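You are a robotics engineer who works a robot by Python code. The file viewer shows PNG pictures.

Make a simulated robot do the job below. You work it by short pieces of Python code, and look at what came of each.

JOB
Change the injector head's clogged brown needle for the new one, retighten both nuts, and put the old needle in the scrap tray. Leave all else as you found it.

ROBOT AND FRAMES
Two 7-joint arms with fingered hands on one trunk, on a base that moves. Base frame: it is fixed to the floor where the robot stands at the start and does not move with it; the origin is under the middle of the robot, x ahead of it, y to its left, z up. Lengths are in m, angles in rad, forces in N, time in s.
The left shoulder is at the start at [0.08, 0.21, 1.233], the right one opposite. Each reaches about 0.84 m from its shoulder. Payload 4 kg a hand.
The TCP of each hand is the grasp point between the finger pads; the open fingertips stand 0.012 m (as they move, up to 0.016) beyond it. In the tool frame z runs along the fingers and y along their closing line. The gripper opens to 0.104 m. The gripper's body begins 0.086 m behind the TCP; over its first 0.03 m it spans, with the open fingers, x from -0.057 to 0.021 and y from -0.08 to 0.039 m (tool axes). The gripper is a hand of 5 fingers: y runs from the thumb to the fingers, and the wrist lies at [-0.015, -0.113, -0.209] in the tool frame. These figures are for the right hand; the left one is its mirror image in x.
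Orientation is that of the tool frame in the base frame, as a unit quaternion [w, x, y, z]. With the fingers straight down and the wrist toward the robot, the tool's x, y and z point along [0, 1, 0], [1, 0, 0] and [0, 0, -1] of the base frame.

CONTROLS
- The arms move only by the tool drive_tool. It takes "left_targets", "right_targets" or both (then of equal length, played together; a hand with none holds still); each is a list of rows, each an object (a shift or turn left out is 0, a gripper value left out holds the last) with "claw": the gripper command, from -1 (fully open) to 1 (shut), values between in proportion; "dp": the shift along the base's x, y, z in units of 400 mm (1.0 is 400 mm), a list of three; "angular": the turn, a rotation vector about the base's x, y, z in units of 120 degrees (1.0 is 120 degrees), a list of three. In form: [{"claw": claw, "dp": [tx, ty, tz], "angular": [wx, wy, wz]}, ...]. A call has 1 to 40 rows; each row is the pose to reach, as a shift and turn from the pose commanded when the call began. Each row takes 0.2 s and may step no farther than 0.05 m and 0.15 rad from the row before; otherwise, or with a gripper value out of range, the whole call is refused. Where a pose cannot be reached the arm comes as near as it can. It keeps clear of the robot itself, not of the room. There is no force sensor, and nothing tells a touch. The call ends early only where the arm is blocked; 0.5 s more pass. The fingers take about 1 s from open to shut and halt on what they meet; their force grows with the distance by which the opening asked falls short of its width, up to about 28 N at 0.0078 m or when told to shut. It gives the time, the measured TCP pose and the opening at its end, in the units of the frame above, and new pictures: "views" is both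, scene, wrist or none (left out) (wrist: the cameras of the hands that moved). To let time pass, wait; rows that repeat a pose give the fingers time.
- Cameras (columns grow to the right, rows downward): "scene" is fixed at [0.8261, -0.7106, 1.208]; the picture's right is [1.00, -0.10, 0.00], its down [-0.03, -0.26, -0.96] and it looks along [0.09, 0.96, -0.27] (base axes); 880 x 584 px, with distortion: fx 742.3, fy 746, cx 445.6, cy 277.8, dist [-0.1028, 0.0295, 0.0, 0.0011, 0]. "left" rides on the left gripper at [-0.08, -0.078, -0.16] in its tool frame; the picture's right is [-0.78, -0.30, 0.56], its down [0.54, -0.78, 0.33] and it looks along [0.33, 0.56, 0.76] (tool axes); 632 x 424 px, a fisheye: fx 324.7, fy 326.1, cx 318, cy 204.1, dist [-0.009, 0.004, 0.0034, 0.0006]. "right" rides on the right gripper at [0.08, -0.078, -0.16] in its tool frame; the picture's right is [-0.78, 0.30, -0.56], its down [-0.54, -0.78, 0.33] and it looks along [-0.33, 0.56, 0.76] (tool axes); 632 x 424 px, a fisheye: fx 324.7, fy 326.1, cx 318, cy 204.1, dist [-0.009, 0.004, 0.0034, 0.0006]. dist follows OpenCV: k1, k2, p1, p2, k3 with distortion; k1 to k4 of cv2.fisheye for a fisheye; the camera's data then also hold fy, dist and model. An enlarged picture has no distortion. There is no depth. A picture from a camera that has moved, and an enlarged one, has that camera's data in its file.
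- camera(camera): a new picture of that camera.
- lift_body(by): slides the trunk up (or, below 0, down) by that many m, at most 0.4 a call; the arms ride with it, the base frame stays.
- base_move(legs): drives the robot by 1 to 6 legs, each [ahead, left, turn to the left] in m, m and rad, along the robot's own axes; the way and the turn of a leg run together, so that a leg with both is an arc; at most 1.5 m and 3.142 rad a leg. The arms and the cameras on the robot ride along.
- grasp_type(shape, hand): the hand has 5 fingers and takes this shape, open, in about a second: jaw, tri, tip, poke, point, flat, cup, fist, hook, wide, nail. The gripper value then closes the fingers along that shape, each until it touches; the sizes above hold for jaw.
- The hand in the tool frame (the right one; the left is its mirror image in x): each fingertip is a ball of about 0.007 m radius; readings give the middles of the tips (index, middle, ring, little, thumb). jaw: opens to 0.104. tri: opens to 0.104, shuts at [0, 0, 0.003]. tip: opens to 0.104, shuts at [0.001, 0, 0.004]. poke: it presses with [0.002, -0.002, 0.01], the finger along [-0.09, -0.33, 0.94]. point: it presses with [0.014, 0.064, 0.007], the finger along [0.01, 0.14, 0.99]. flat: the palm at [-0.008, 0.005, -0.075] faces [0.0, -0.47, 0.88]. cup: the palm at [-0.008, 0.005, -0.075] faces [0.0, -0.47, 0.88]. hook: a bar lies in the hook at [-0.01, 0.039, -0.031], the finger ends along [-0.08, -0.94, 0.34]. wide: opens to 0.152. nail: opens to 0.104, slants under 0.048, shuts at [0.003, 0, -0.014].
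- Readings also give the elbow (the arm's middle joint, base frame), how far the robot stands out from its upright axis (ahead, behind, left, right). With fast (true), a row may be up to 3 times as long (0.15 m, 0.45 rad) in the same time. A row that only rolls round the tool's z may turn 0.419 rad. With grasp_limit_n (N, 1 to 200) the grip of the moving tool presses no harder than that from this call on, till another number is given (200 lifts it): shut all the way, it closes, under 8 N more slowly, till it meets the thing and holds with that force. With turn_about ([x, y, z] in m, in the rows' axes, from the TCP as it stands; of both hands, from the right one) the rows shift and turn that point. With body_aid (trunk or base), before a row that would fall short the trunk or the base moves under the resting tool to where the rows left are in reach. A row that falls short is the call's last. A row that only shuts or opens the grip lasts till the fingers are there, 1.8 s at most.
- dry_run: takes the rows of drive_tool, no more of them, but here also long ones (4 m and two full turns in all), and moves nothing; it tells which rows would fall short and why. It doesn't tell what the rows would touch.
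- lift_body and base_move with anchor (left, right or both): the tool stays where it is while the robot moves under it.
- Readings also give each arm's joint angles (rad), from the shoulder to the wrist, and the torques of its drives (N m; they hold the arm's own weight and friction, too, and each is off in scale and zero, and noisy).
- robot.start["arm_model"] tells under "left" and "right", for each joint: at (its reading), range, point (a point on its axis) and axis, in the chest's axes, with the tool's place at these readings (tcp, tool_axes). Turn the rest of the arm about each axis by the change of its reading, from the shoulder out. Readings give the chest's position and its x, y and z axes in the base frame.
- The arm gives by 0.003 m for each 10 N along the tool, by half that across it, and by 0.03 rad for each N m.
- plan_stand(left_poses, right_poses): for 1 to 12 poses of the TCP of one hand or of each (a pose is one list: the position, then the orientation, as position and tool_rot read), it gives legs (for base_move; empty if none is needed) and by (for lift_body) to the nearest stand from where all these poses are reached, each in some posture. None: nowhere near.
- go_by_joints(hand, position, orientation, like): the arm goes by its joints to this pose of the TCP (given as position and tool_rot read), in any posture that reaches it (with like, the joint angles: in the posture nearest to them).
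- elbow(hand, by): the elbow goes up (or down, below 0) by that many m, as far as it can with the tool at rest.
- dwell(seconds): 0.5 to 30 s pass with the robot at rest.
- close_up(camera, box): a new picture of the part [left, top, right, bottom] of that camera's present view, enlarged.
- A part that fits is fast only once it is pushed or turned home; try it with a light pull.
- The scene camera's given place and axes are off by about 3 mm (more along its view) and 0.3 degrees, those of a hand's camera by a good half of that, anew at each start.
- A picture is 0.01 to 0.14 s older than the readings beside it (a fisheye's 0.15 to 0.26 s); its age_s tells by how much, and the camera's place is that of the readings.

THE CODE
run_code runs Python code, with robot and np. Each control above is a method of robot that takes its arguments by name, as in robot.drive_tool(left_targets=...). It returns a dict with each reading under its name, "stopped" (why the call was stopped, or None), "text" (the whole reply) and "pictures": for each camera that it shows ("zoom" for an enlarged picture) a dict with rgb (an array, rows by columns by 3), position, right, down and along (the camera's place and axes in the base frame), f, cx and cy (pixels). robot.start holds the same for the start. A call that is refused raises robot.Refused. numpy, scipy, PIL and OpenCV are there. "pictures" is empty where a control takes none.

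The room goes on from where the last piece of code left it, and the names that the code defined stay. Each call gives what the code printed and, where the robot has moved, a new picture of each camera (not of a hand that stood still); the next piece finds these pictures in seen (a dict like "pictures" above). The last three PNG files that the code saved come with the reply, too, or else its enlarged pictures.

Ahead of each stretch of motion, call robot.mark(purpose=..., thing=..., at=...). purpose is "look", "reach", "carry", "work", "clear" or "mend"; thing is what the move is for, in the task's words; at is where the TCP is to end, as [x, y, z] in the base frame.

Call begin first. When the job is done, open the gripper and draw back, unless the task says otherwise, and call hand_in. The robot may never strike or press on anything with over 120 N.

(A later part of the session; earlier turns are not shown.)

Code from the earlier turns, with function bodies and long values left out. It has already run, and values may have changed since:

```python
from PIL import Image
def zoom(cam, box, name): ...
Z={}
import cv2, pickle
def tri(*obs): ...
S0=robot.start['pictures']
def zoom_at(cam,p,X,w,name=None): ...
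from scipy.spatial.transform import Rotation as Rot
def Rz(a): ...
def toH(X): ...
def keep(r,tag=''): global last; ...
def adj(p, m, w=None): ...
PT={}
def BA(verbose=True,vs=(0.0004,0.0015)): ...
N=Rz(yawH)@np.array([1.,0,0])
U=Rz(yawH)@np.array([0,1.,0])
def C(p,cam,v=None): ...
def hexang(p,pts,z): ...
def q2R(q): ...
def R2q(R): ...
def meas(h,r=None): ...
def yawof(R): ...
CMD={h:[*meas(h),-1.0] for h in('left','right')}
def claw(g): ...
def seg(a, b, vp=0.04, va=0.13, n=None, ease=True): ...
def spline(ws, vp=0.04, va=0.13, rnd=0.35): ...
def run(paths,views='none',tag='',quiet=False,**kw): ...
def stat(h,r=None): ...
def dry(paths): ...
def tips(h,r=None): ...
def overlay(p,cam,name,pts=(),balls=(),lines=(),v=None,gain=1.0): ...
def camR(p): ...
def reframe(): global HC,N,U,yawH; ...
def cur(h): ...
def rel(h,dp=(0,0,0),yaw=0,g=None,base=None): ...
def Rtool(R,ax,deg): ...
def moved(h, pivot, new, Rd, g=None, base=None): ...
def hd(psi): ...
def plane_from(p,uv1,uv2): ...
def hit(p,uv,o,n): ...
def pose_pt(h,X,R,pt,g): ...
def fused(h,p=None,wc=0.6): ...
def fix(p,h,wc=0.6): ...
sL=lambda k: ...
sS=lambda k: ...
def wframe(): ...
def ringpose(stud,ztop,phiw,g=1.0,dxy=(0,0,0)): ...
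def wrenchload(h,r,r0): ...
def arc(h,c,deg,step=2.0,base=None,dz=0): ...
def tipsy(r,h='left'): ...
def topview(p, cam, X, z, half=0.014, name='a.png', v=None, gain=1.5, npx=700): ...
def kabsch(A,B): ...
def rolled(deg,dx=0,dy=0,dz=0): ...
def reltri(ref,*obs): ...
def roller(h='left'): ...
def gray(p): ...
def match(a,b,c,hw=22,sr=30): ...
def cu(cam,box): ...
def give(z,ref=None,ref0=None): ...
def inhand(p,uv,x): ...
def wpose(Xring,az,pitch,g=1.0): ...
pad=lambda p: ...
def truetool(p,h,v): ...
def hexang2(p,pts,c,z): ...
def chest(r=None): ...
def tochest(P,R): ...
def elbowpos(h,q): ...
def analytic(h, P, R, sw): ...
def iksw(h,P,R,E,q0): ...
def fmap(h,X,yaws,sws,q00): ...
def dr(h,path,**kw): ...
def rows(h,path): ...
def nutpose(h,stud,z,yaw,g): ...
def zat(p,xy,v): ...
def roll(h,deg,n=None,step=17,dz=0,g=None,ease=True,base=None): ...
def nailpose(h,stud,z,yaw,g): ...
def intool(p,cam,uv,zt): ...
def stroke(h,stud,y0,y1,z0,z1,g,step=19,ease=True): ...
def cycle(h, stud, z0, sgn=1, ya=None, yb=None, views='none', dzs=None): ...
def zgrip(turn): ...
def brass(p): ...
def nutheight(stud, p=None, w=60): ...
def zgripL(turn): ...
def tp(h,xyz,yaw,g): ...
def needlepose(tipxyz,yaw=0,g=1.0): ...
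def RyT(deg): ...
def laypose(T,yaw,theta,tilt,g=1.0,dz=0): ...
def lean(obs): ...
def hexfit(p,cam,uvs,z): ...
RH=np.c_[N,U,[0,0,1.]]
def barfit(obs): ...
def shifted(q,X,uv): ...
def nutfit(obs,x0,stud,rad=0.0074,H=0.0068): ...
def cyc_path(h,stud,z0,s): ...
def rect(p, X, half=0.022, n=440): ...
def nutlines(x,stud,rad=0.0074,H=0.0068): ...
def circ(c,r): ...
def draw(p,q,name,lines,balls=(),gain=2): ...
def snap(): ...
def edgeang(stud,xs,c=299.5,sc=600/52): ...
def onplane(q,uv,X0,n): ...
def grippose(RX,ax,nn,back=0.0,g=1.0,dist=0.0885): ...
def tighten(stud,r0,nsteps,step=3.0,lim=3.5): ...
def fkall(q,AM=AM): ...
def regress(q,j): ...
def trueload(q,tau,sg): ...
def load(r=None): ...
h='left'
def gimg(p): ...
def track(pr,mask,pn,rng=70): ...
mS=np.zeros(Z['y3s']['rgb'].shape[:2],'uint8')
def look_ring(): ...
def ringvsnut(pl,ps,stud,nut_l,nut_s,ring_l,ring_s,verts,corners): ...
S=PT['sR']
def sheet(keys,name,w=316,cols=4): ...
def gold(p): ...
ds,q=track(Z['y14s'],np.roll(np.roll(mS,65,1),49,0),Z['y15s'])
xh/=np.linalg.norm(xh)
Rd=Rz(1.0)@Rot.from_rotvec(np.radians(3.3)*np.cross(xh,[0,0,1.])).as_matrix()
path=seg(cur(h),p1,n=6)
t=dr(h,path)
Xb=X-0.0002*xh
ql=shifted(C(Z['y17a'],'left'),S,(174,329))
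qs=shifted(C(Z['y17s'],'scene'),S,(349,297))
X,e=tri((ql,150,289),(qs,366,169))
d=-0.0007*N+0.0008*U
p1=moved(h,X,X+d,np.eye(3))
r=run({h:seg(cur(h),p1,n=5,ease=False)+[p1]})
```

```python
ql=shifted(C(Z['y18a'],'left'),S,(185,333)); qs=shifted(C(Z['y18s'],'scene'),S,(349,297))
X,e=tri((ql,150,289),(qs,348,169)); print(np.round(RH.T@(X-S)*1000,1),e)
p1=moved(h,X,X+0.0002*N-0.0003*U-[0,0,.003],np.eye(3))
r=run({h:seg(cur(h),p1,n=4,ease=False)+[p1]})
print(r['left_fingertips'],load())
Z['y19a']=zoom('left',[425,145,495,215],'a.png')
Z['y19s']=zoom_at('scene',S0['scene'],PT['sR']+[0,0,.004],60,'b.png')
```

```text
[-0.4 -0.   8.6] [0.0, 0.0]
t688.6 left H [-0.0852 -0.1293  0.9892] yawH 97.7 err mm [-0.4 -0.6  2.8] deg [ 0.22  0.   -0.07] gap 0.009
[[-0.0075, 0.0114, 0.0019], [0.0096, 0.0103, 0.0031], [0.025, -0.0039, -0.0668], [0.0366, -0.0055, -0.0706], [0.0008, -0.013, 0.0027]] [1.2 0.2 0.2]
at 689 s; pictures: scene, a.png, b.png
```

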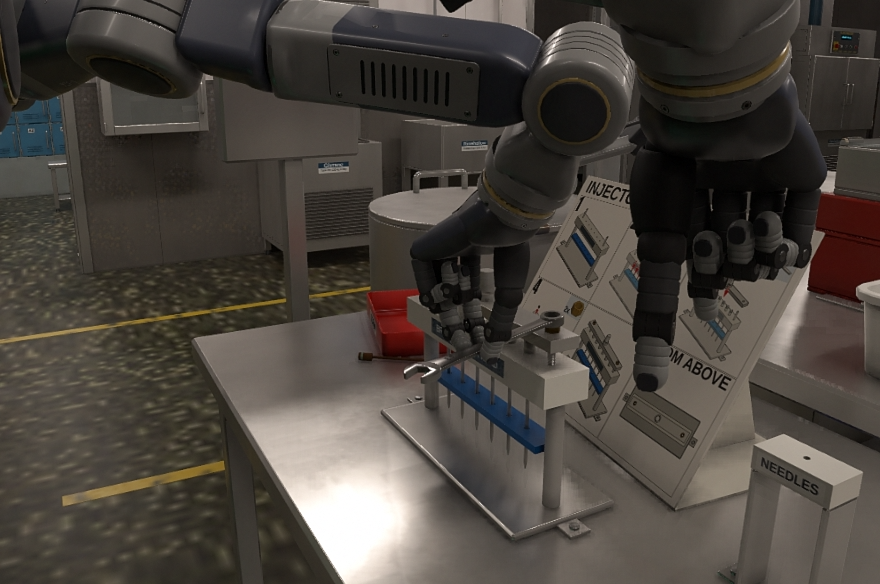

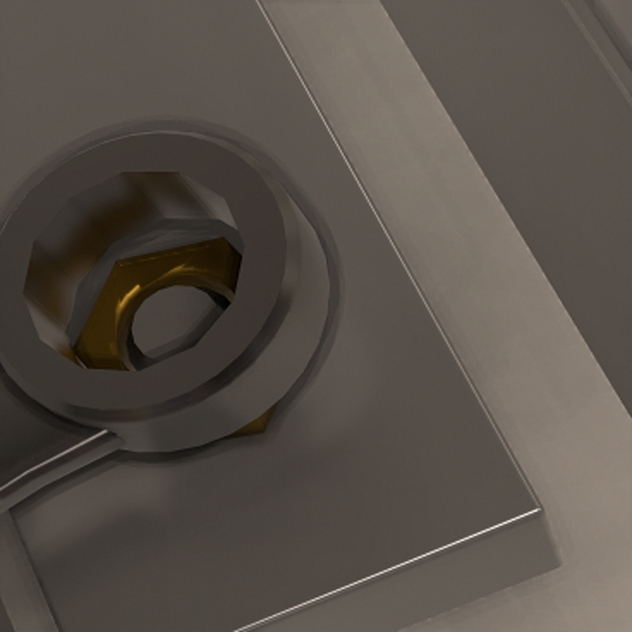

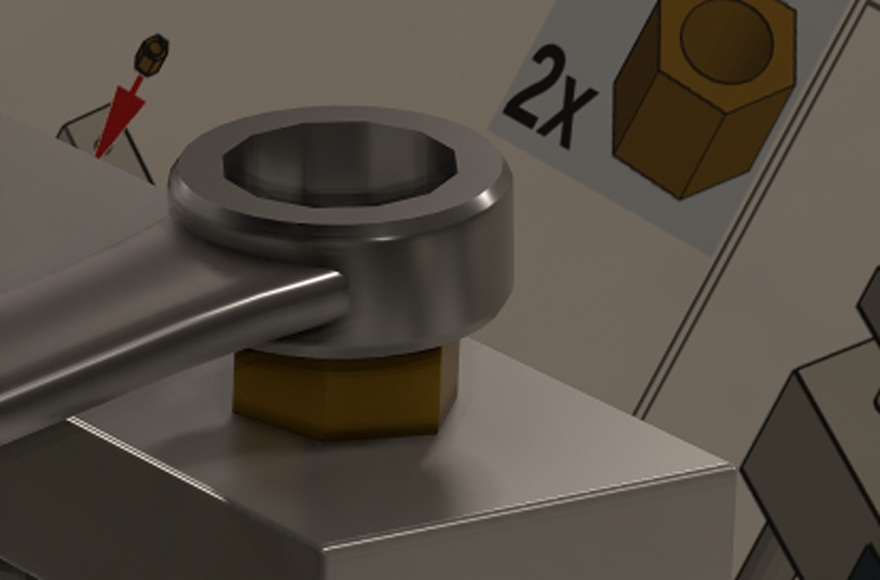

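```python
sheet(['k1s','k2s','k3s','k4s','k5s','k6s'],'a.png',w=520,cols=3)
def crop(k,cx,cy,hw,w=520): return np.array(Image.fromarray(Z[k]['rgb']).crop((cx-hw,cy-hw,cx+hw,cy+hw)).resize((w,w),Image.BICUBIC))
def gain(a,g=1.8): return np.clip(a*g,0,255).astype('uint8')
Image.fromarray(gain(np.hstack([crop('k1r',326,320,120),crop('k2r',340,320,120),crop('k3r',338,320,120)]))).save('b.png')
Image.fromarray(gain(np.vstack([np.hstack([crop('x8a',190,330,170),crop('x9a',180,320,170),crop('x10a',190,340,170)]),np.hstack([crop('y11a',170,300,170),crop('y13a',160,300,170),crop('y18a',170,300,170)])]))).save('c.png')
```

```text
at 689 s; pictures: a.png, b.png, c.png
```

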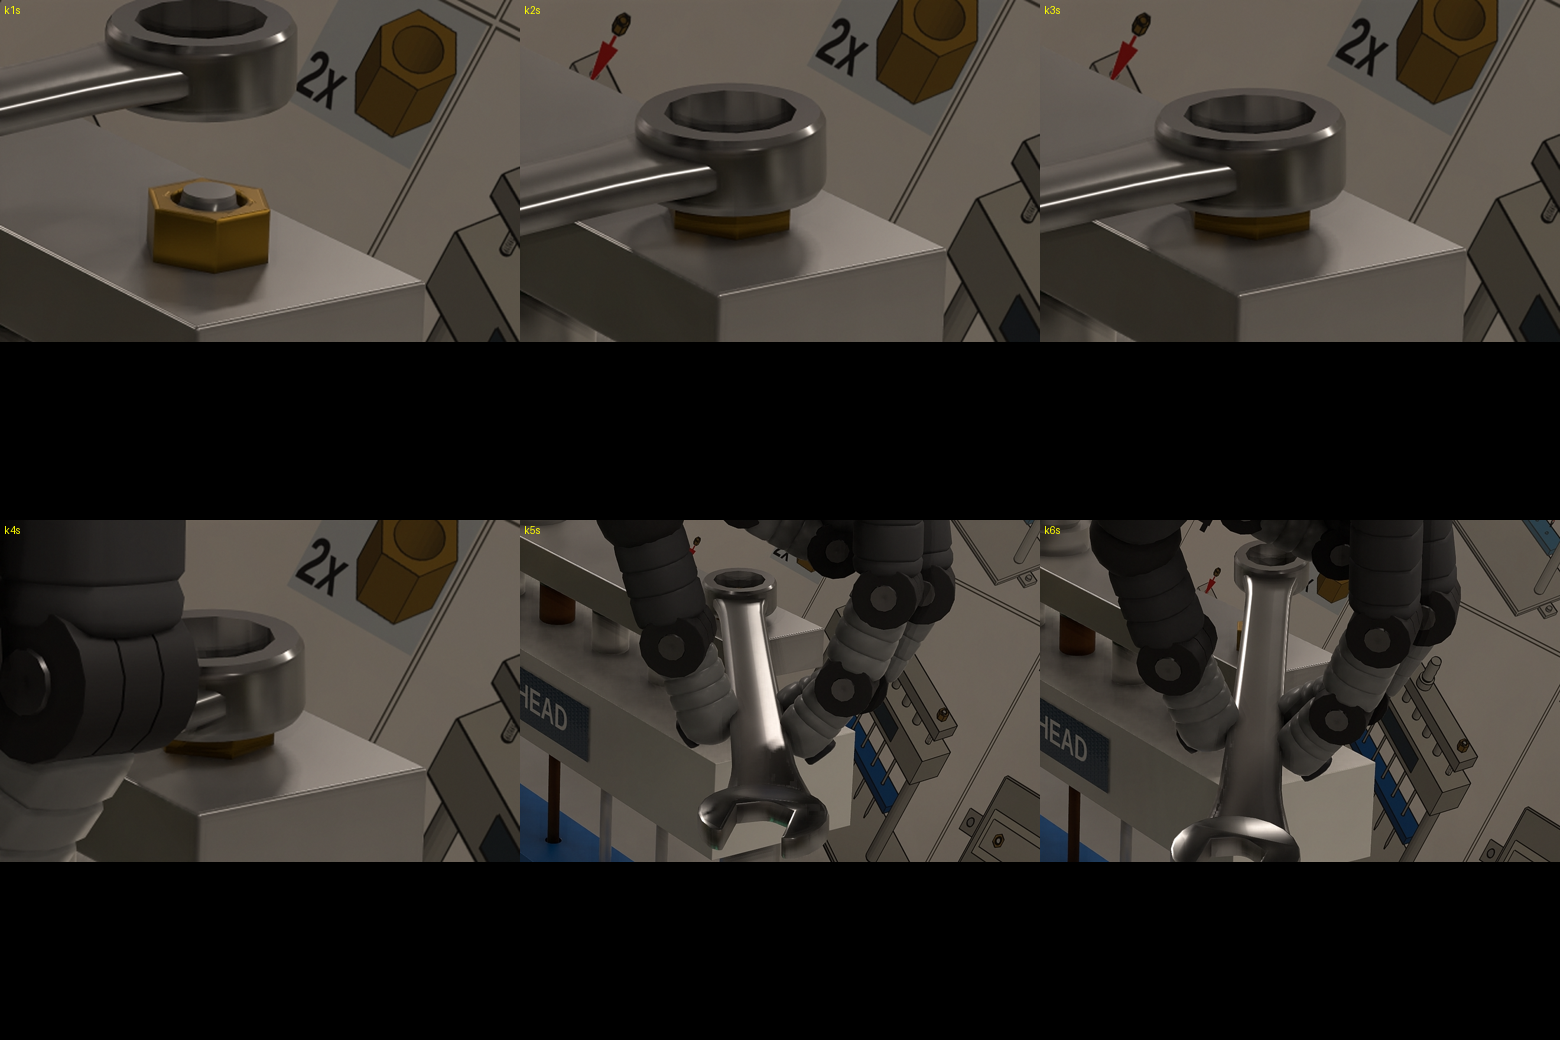

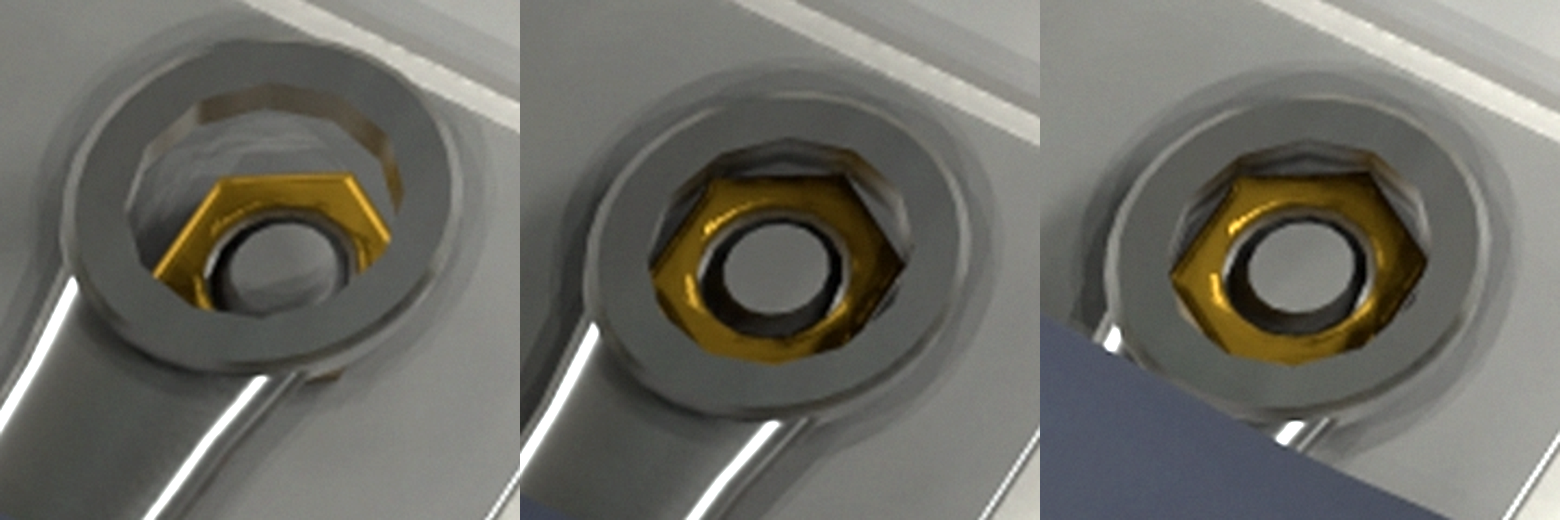

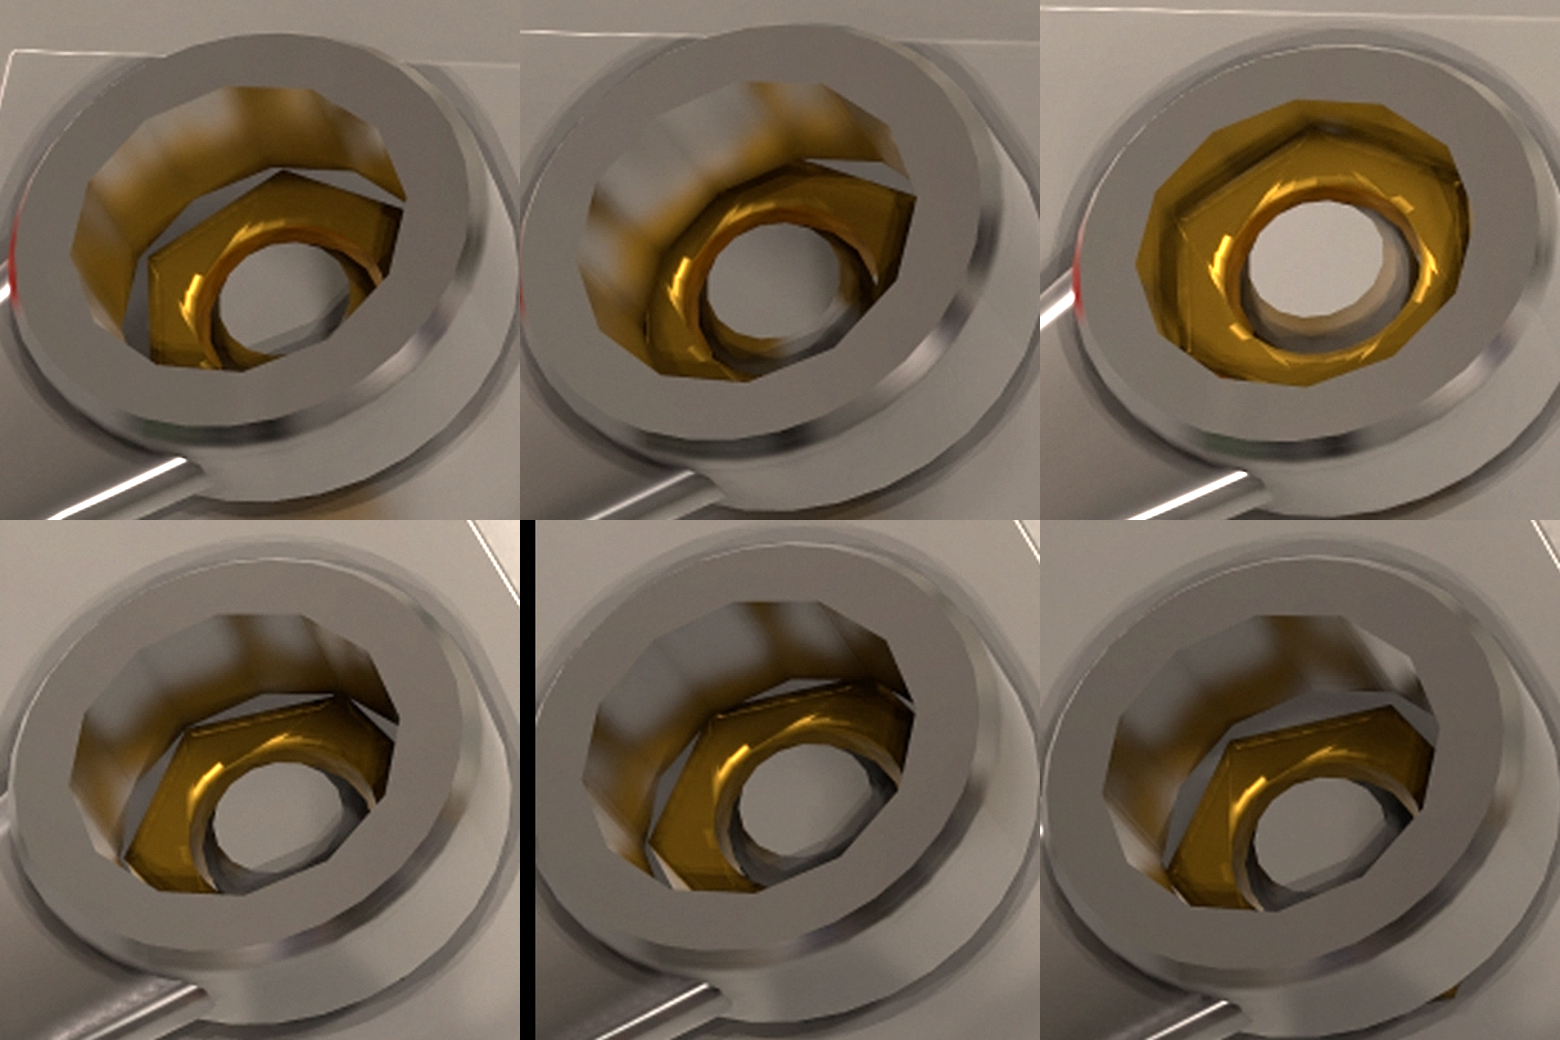

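```python
def smask(c):
    m=np.zeros((580,880),'uint8'); cv2.ellipse(m,(int(c[0]),int(c[1])+6),(160,52),0,0,360,1,-1); return m
def sring(ref,c,ps):
    ds,q=track(ref,smask(c),ps,rng=100); return np.array(c)+ds,q
def pair():
    return cu('left',[425,145,495,215]),zoom_at('scene',S0['scene'],S+[0,0,.004],60)
def tile(pl,ps): return np.hstack([gain(pl['rgb'][130:480,:350],1.5),ps['rgb'][90:440,150:570]])
ql=shifted(C(Z['y19a'],'left'),S,(177,319)); qs=shifted(C(Z['y19s'],'scene'),S,(349,297))
X,e=tri((ql,134,271),(qs,340,164)); print(np.round(RH.T@(X-S)*1000,1),e)
ims=[]
for k in range(4):
    p1=moved(h,S,S-0.00045*U-0.00012*N,np.eye(3))
    r=run({h:[p1,p1]},quiet=True)
    pl,ps=pair(); c,q=sring(Z['y19s'],(340,164),ps); print(k,r['time'],c,q,load())
    ims.append(tile(pl,ps))
    if c[1]>173 or c[0]>352: break
Z['y20a'],Z['y20s']=pl,ps
Image.fromarray(np.vstack(ims)).save('a.png'); Image.fromarray(pl['rgb']).save('b.png'); Image.fromarray(ps['rgb']).save('c.png')
```

```text
[-0.7  0.3  8.8] [0.0001, 0.0001]
0 691.5 [339. 167.] 1.0 [1.  0.4 0.6]
1 692.5 [338. 181.] 0.97 [0.9 0.3 0.5]
at 693 s; pictures: scene, a.png, b.png, c.png
```

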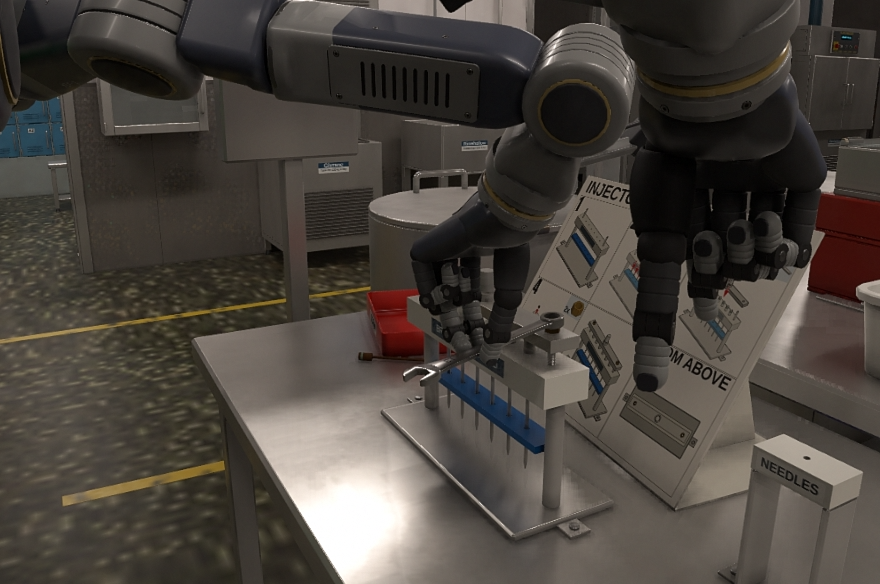

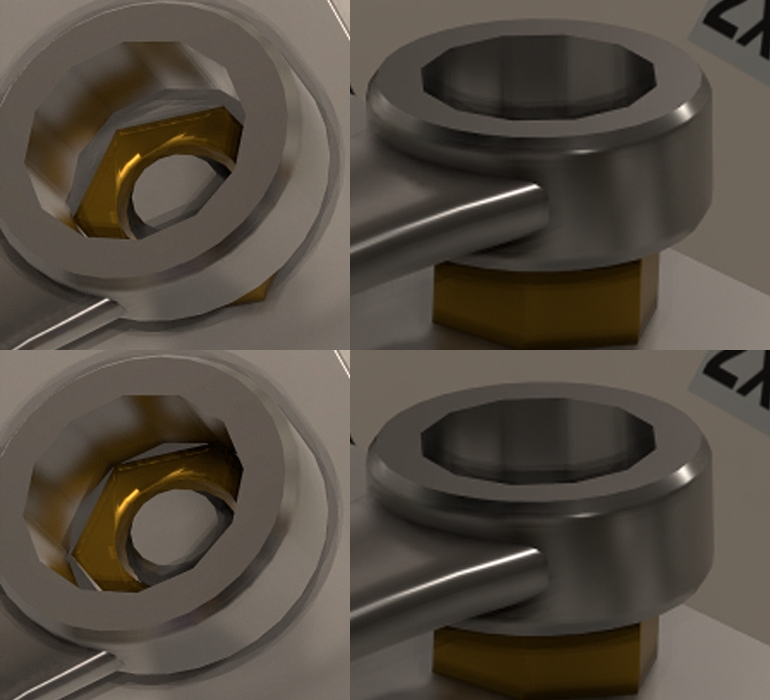

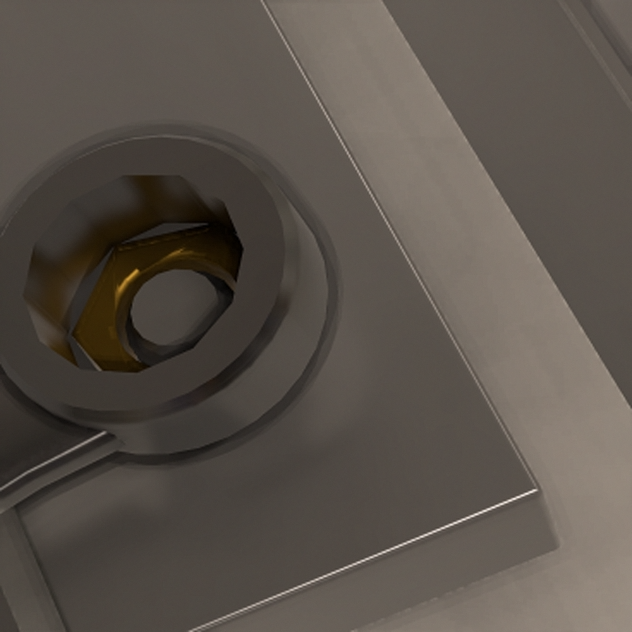

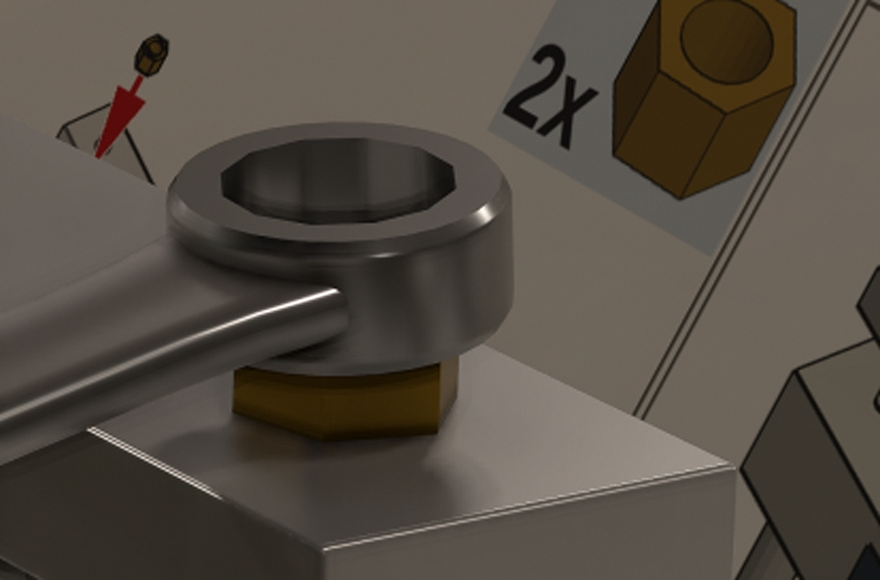

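```python
def trunk(by):
    r=keep(robot.lift_body(by=by))
    for hh in CMD: CMD[hh]=[CMD[hh][0]+[0,0,by],CMD[hh][1],CMD[hh][2]]
    return r
fw=0.975*N+0.22*U
ims=[]
for k,(kind,a) in enumerate([('n',.0004),('z',-.0015),('n',.0004),('z',-.001)]):
    if kind=='n':
        p1=moved(h,S,S+a*fw,np.eye(3)); r=run({h:[p1,p1]},quiet=True)
    else: r=trunk(a)
    pl,ps=pair(); c,q=sring(Z['y20s'],(338,181),ps); print(k,kind,r['time'],c,q,load(),r['chest position'],toH(meas(h)[0]))
    ims.append(tile(pl,ps))
    if c[1]>200 or c[1]<173 or c[0]>358: break
Z['y21a'],Z['y21s']=pl,ps
Image.fromarray(np.vstack(ims)).save('a.png'); Image.fromarray(pl['rgb']).save('b.png'); Image.fromarray(ps['rgb']).save('c.png')
```

```text
0 n 695.3 [340. 180.] 0.99 [0.7 0.5 0.5] [0.4525, -0.1887, 1.2297] [-0.0858 -0.1312  0.9893]
1 z 696.6 [339. 180.] 0.99 [0.5 0.1 1.3] [0.454, -0.1885, 1.2263] [-0.0864 -0.1299  0.9882]
2 n 697.4 [342. 177.] 0.99 [0.3 0.4 0.8] [0.454, -0.1885, 1.2263] [-0.0865 -0.1301  0.988 ]
3 z 698.4 [335. 172.] 0.82 [0.2 0.1 0.9] [0.454, -0.1885, 1.2263] [-0.0861 -0.1299  0.9863]
at 699 s; pictures: scene, a.png, b.png, c.png
```

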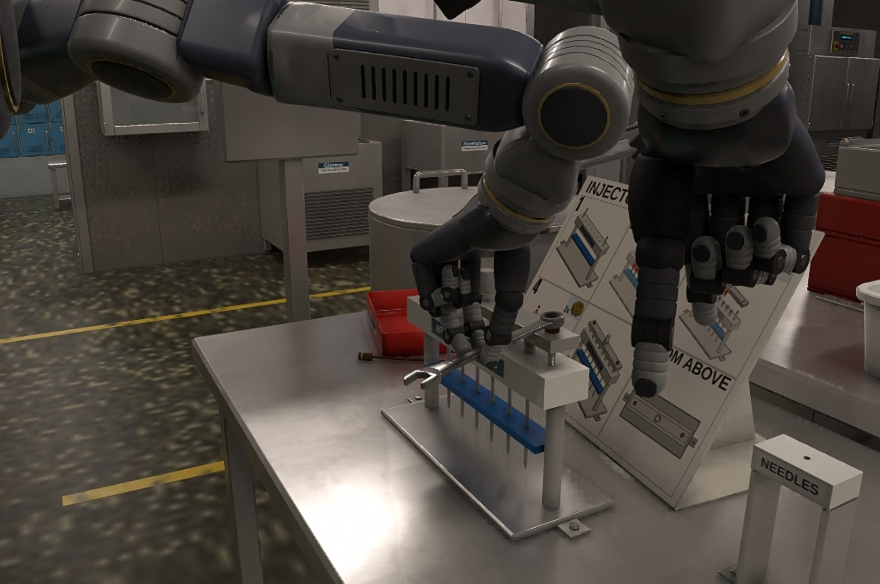

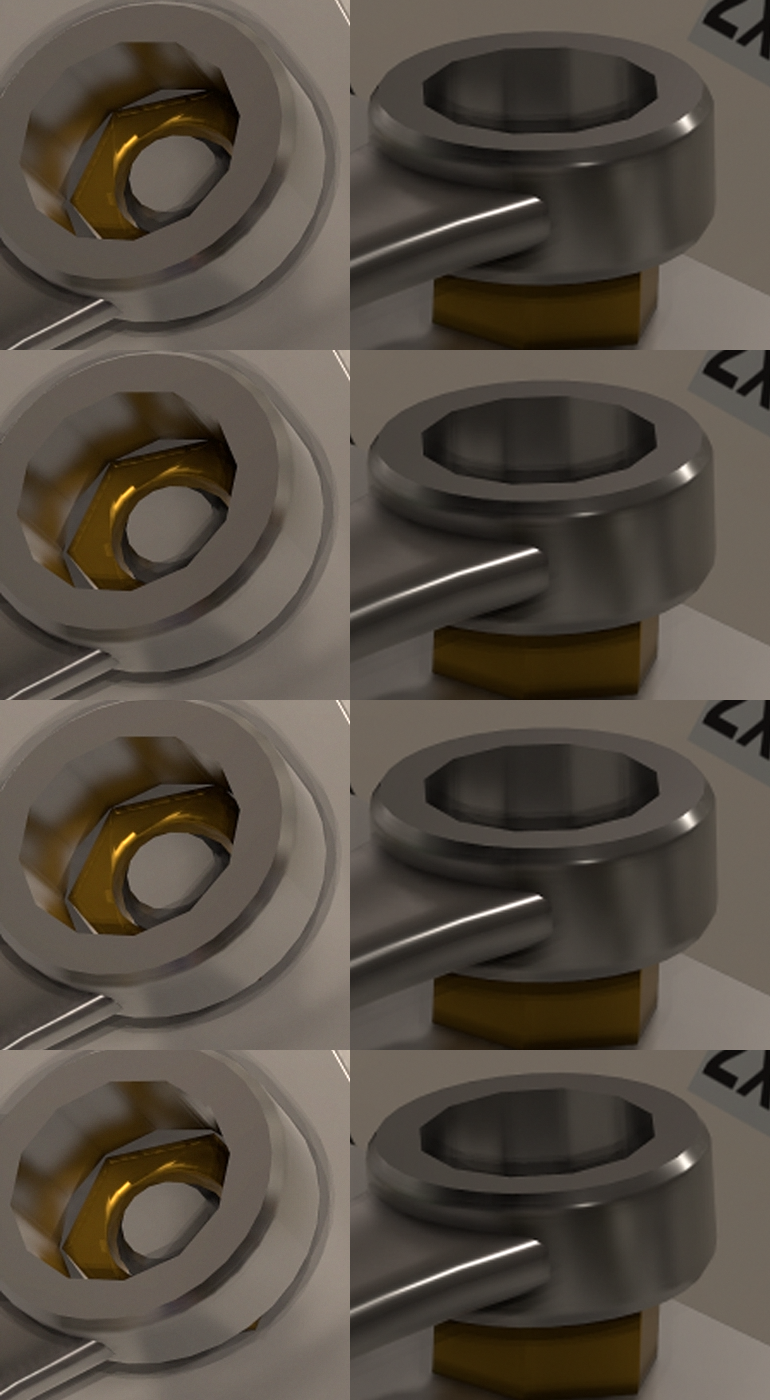

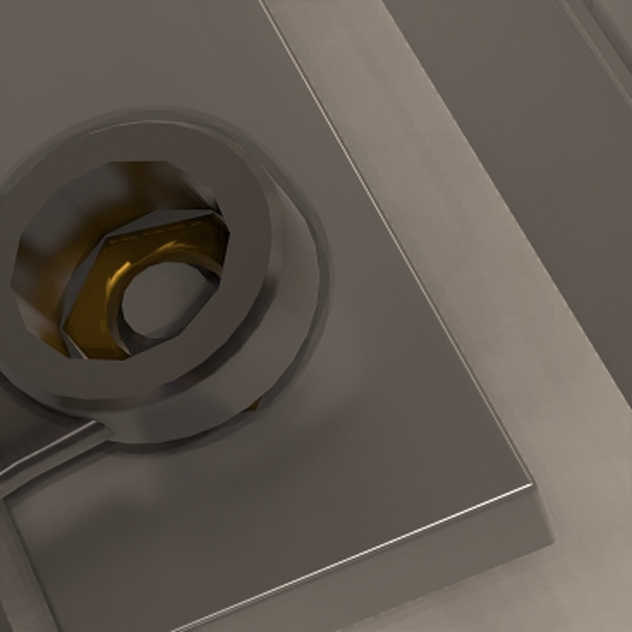

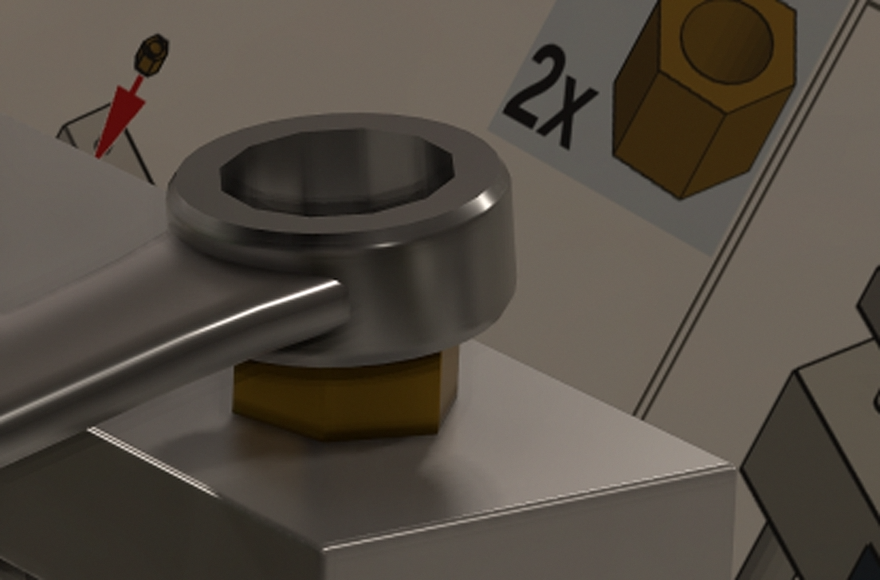

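```python
ims=[]
for k,(kind,a) in enumerate([('z',.002),('z',.002),('z',.0015)]):
    r=trunk(a)
    pl,ps=pair(); c,q=sring(Z['y20s'],(338,181),ps); print(k,kind,r['time'],c,q,load(),toH(meas(h)[0]))
    ims.append(tile(pl,ps))
    if c[1]>195 or c[1]<166 or c[0]>358: break
Z['y22a'],Z['y22s']=pl,ps
Image.fromarray(np.vstack(ims)).save('a.png'); Image.fromarray(pl['rgb']).save('b.png'); Image.fromarray(ps['rgb']).save('c.png')
```

```text
0 z 701.3 [341. 166.] 0.94 [0.8 0.1 0.6] [-0.085  -0.1304  0.9896]
1 z 702.5 [355. 169.] 0.91 [0.8 0.2 0.6] [-0.0861 -0.1303  0.9903]
2 z 703.5 [347. 160.] 0.78 [ 1.1  0.2 -0.3] [-0.0861 -0.1299  0.9922]
at 704 s; pictures: scene, right, left, a.png, b.png, c.png
```

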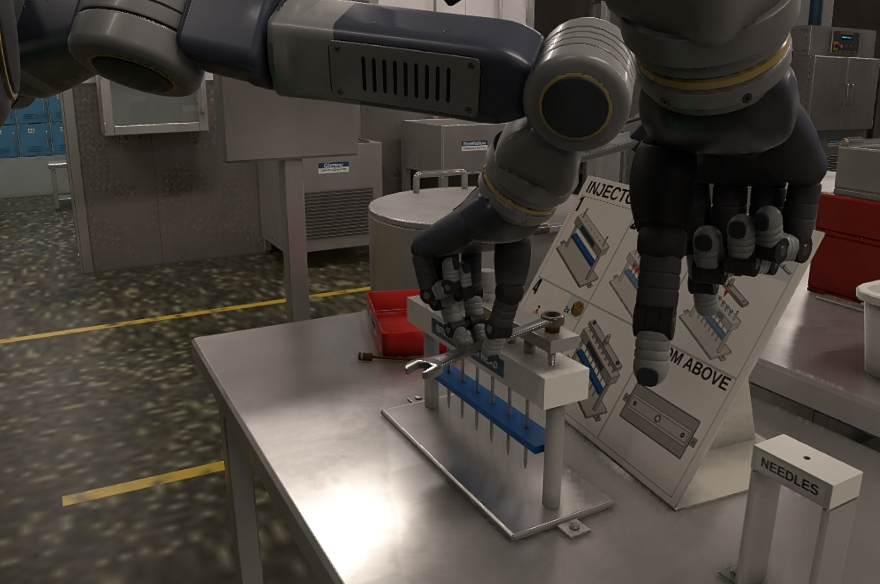

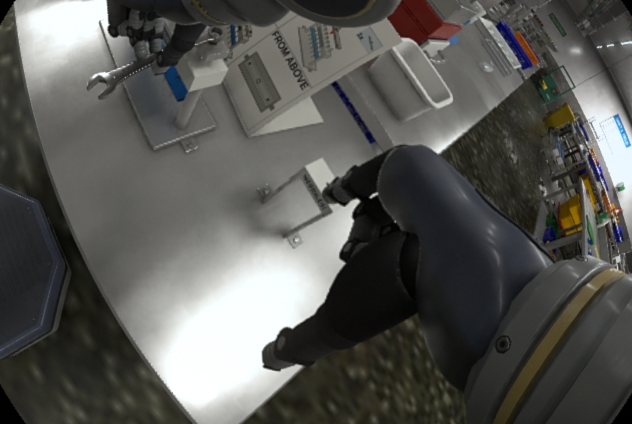

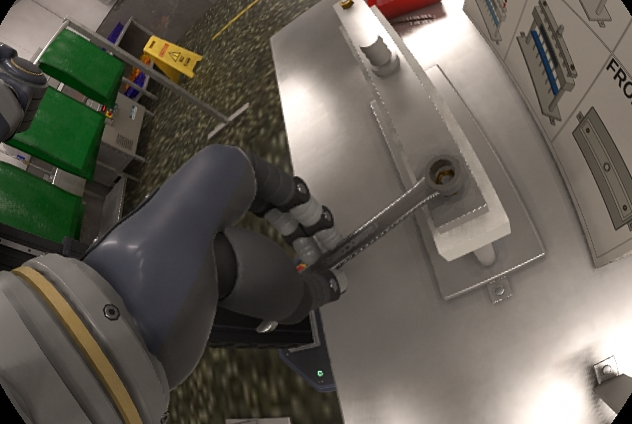

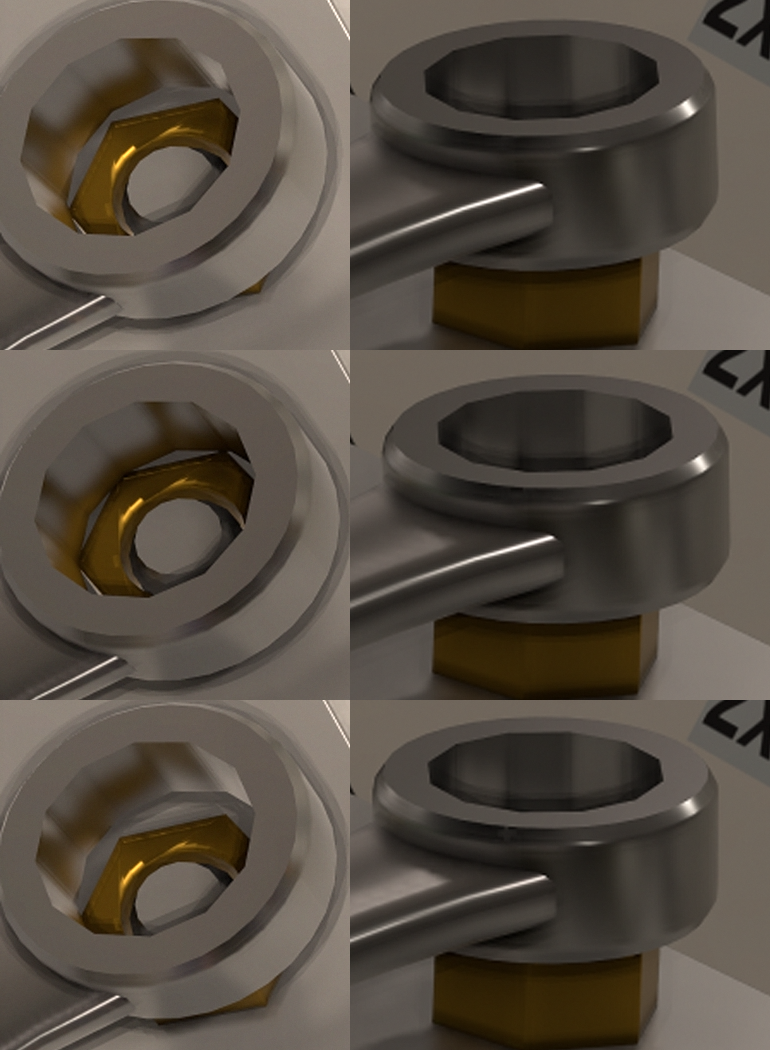

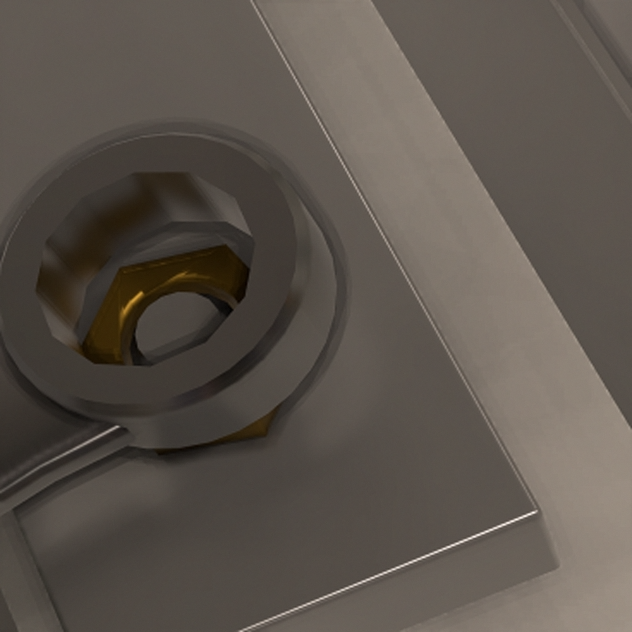

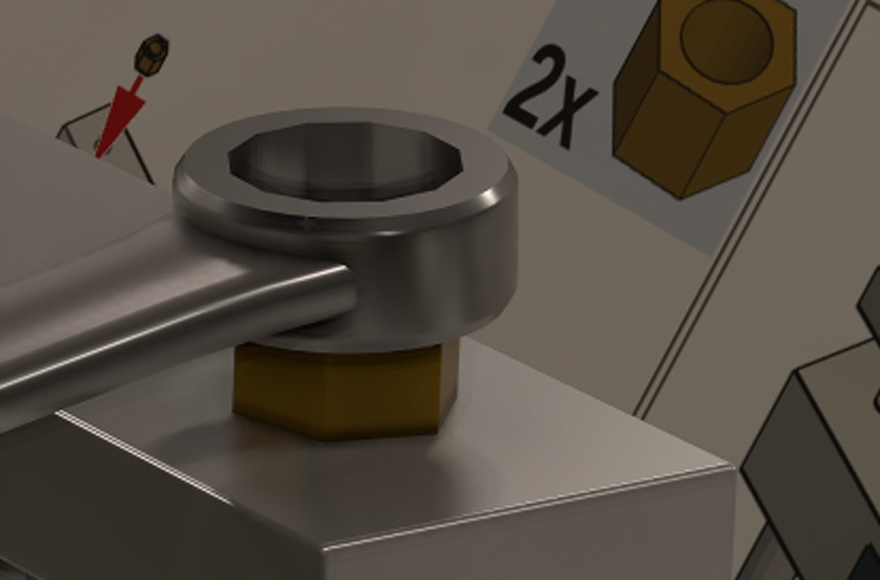

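```python
from scipy.optimize import least_squares
from scipy.ndimage import map_coordinates, gaussian_filter
def ringfit(p,c,a=117,b=40,show=None):
    g=gaussian_filter(p['rgb'].astype(float).mean(2),1.0)
    x=np.array([c[0],c[1],a,b,0.,0.])
    for it,wid in enumerate((0.16,0.08,0.05)):
        th=np.linspace(0,2*np.pi,360,endpoint=False); s=np.linspace(1-wid,1+wid,65)
        ca,sa=np.cos(x[4]),np.sin(x[4])
        ex=x[2]*np.cos(th); ey=-x[3]*np.sin(th); dx=ca*ex-sa*ey; dy=sa*ex+ca*ey
        pr=map_coordinates(g,[x[1]+dy[:,None]*s,x[0]+dx[:,None]*s],order=1); gr=np.gradient(pr,axis=1); k=gr.argmax(1)
        pts=np.c_[x[0]+dx*s[k],x[1]+dy*s[k]]
        def res(x,poly):
            ca,sa=np.cos(x[4]),np.sin(x[4]); d=pts-x[:2]; u=(ca*d[:,0]+sa*d[:,1])/x[2]; v=-(-sa*d[:,0]+ca*d[:,1])/x[3]
            t=np.arctan2(v,u); rr=np.hypot(u,v); w=1/np.hypot(np.cos(t)/x[2],np.sin(t)/x[3])
            m=np.cos(np.pi/12)/np.cos((t-x[5])%(np.pi/6)-np.pi/12) if poly else 0.977
            return (rr-m)*w
        if it==0: x=least_squares(res,x,args=(False,),loss='soft_l1').x
        else:
            best=min((least_squares(res,np.r_[x[:5],np.radians(a0)],args=(True,),loss='cauchy',f_scale=.7) for a0 in(-10,0,10)),key=lambda o:o.cost); x=best.x
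    ang=(np.degrees(x[5])+15)%30-15
    return np.round(x[:2],1),round(x[2],1),round(np.degrees(np.arcsin(x[3]/x[2])),1),round(np.degrees(x[4]),1),'ang',round(ang,1),'rms',round(float(np.median(abs(res(x,True)))),2)
for k,c in [('y2s',(300,73)),('y6s',(383,105)),('y7s',(318,162)),('y8s',(365,176)),('y9s',(341,168)),('y10s',(345,168)),('y11s',(347,176)),('y12s',(383,187)),('y13s',(334,177)),('y16s',(370,172)),('y17s',(366,169)),('y18s',(348,169)),('y19s',(340,164)),('y20s',(338,181)),('y21s',(337,172)),('y22s',(346,162))]:
    print(k,ringfit(Z[k],c))
for k,c in [('k2s',(358,189)),('k3s',(355,191))]: print(k,ringfit(Z[k],c,110,37))
def cols(k,y0,y1,x0,x1):
    g=Z[k]['rgb'][y0:y1,x0:x1].astype(float); y=(g[...,0]-g[...,2]).mean(0); l=g.mean((0,2)); d=abs(np.gradient(gaussian_filter(y,1)))+abs(np.gradient(gaussian_filter(l,1)))
    pk=[i for i in range(1,len(d)-1) if d[i]>d[i-1] and d[i]>=d[i+1]]; pk=sorted(pk,key=lambda i:-d[i])[:6]; return sorted((x0+i,round(d[i],1)) for i in pk)
print(cols('y22s',385,400,210,480)); print(cols('k1s',385,400,230,480)); print(cols('k2s',372,385,230,480))
Image.fromarray(Z['k2s']['rgb']).save('a.png'); Image.fromarray(Z['k1s']['rgb']).save('b.png')
```

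```text
y2s (array([299.6,  72.5]), np.float64(120.3), np.float64(18.6), np.float64(2.5), 'ang', np.float64(-6.1), 'rms', 0.22)
y6s (array([382.2, 104.9]), np.float64(121.1), np.float64(18.0), np.float64(2.5), 'ang', np.float64(-9.6), 'rms', 0.25)
y7s (array([317.5, 163. ]), np.float64(120.2), np.float64(18.4), np.float64(-1.1), 'ang', np.float64(-9.9), 'rms', 0.25)
y8s (array([363.5, 175.6]), np.float64(120.8), np.float64(19.2), np.float64(0.0), 'ang', np.float64(-10.9), 'rms', 0.24)
y9s (array([340.2, 168. ]), np.float64(120.6), np.float64(19.4), np.float64(-0.4), 'ang', np.float64(-10.7), 'rms', 0.24)
y10s (array([343.9, 167.4]), np.float64(120.5), np.float64(19.8), np.float64(-0.2), 'ang', np.float64(-9.7), 'rms', 0.23)
y11s (array([345.8, 175.9]), np.float64(120.5), np.float64(19.5), np.float64(0.3), 'ang', np.float64(-13.2), 'rms', 0.23)
y12s (array([382.1, 186.6]), np.float64(121.3), np.float64(22.3), np.float64(-1.5), 'ang', np.float64(14.2), 'rms', 0.28)
y13s (array([333.7, 177. ]), np.float64(120.7), np.float64(20.9), np.float64(-3.0), 'ang', np.float64(-14.6), 'rms', 0.26)
y16s (array([369.6, 172.1]), np.float64(120.8), np.float64(19.8), np.float64(0.6), 'ang', np.float64(-12.5), 'rms', 0.24)
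y17s (array([365.1, 169.4]), np.float64(120.6), np.float64(20.1), np.float64(0.7), 'ang', np.float64(-12.7), 'rms', 0.27)
y18s (array([346.6, 169.3]), np.float64(120.6), np.float64(19.9), np.float64(0.7), 'ang', np.float64(-12.3), 'rms', 0.23)
y19s (array([339.4, 164.2]), np.float64(120.5), np.float64(21.5), np.float64(-0.4), 'ang', np.float64(-12.6), 'rms', 0.23)
y20s (array([337.5, 180.9]), np.float64(120.8), np.float64(21.6), np.float64(-1.1), 'ang', np.float64(-13.2), 'rms', 0.25)
y21s (array([336.6, 172.2]), np.float64(120.6), np.float64(21.6), np.float64(-3.1), 'ang', np.float64(-13.8), 'rms', 0.24)
y22s (array([344.9, 161.7]), np.float64(120.3), np.float64(20.0), np.float64(0.3), 'ang', np.float64(-11.7), 'rms', 0.23)
k2s (array([355.4, 189.1]), np.float64(112.8), np.float64(19.0), np.float64(-0.2), 'ang', np.float64(5.3), 'rms', 0.25)
k3s (array([354.8, 193.2]), np.float64(112.8), np.float64(17.3), np.float64(-0.2), 'ang', np.float64(5.3), 'rms', 0.22)
[(214, np.float64(0.6)), (233, np.float64(18.4)), (325, np.float64(1.8)), (440, np.float64(13.1)), (457, np.float64(16.3)), (472, np.float64(1.3))]
[(248, np.float64(13.1)), (252, np.float64(1.4)), (260, np.float64(11.7)), (366, np.float64(3.9)), (370, np.float64(1.2)), (455, np.float64(30.9))]
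[(244, np.float64(2.2)), (261, np.float64(8.6)), (366, np.float64(2.3)), (456, np.float64(27.1)), (464, np.float64(1.0)), (470, np.float64(1.4))]
at 704 s; pictures: a.png, b.png
```

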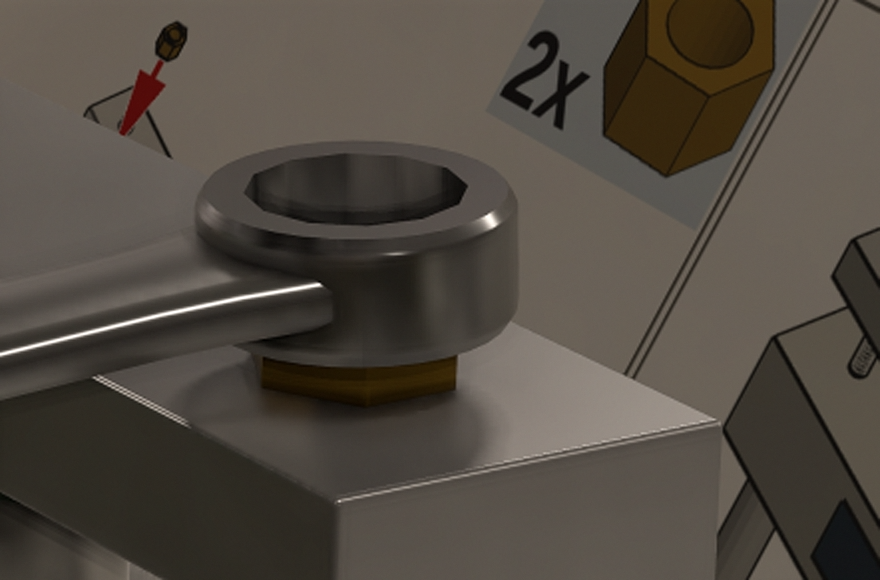

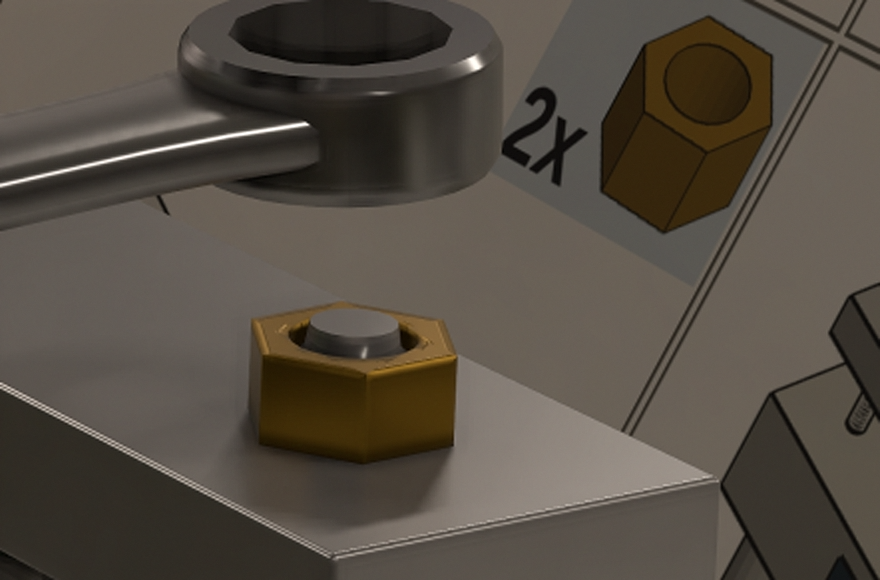

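```python
ql=shifted(C(Z['y22a'],'left'),S,(180,324)); qs=shifted(C(Z['y22s'],'scene'),S,(348,297))
X,e=tri((ql,146,268),(qs,345,162)); print(np.round(RH.T@(X-S)*1000,1),e)
d=(S-0.0006*fw-X)*[1,1,0]-0.0002*U
p1=moved(h,X,X+d,Rz(2.6))
path=seg(cur(h),p1,n=4)+[p1]; t=dr(h,path); print(t)
if t.startswith('every'):
    r=run({h:path}); print(r['left_joint angles'],load())
pl,ps=pair(); c,q=sring(Z['y22s'],(345,162),ps); print(c,q,ringfit(ps,c))
Z['y23a'],Z['y23s']=pl,ps
Image.fromarray(gain(pl['rgb'],1.4)).save('a.png'); Image.fromarray(ps['rgb']).save('b.png')
```

```text
[-0.   0.7  8.7] [0.0001, 0.0001]
every row is in reach
t706.8 left H [-0.0851 -0.1364  0.9915] yawH 100.1 err mm [-0.4 -2.2  2.1] deg [-0.09  0.28 -0.31] gap 0.0066
[-0.976, 1.574, 2.033, 0.23, -2.398, -2.004, 2.466] [1.3 0.5 0.8]
[367. 178.] 0.93 (array([366.8, 176.9]), np.float64(120.9), np.float64(20.6), np.float64(0.6), 'ang', np.float64(-9.2), 'rms', 0.22)
at 707 s; pictures: scene, left, a.png, b.png
```

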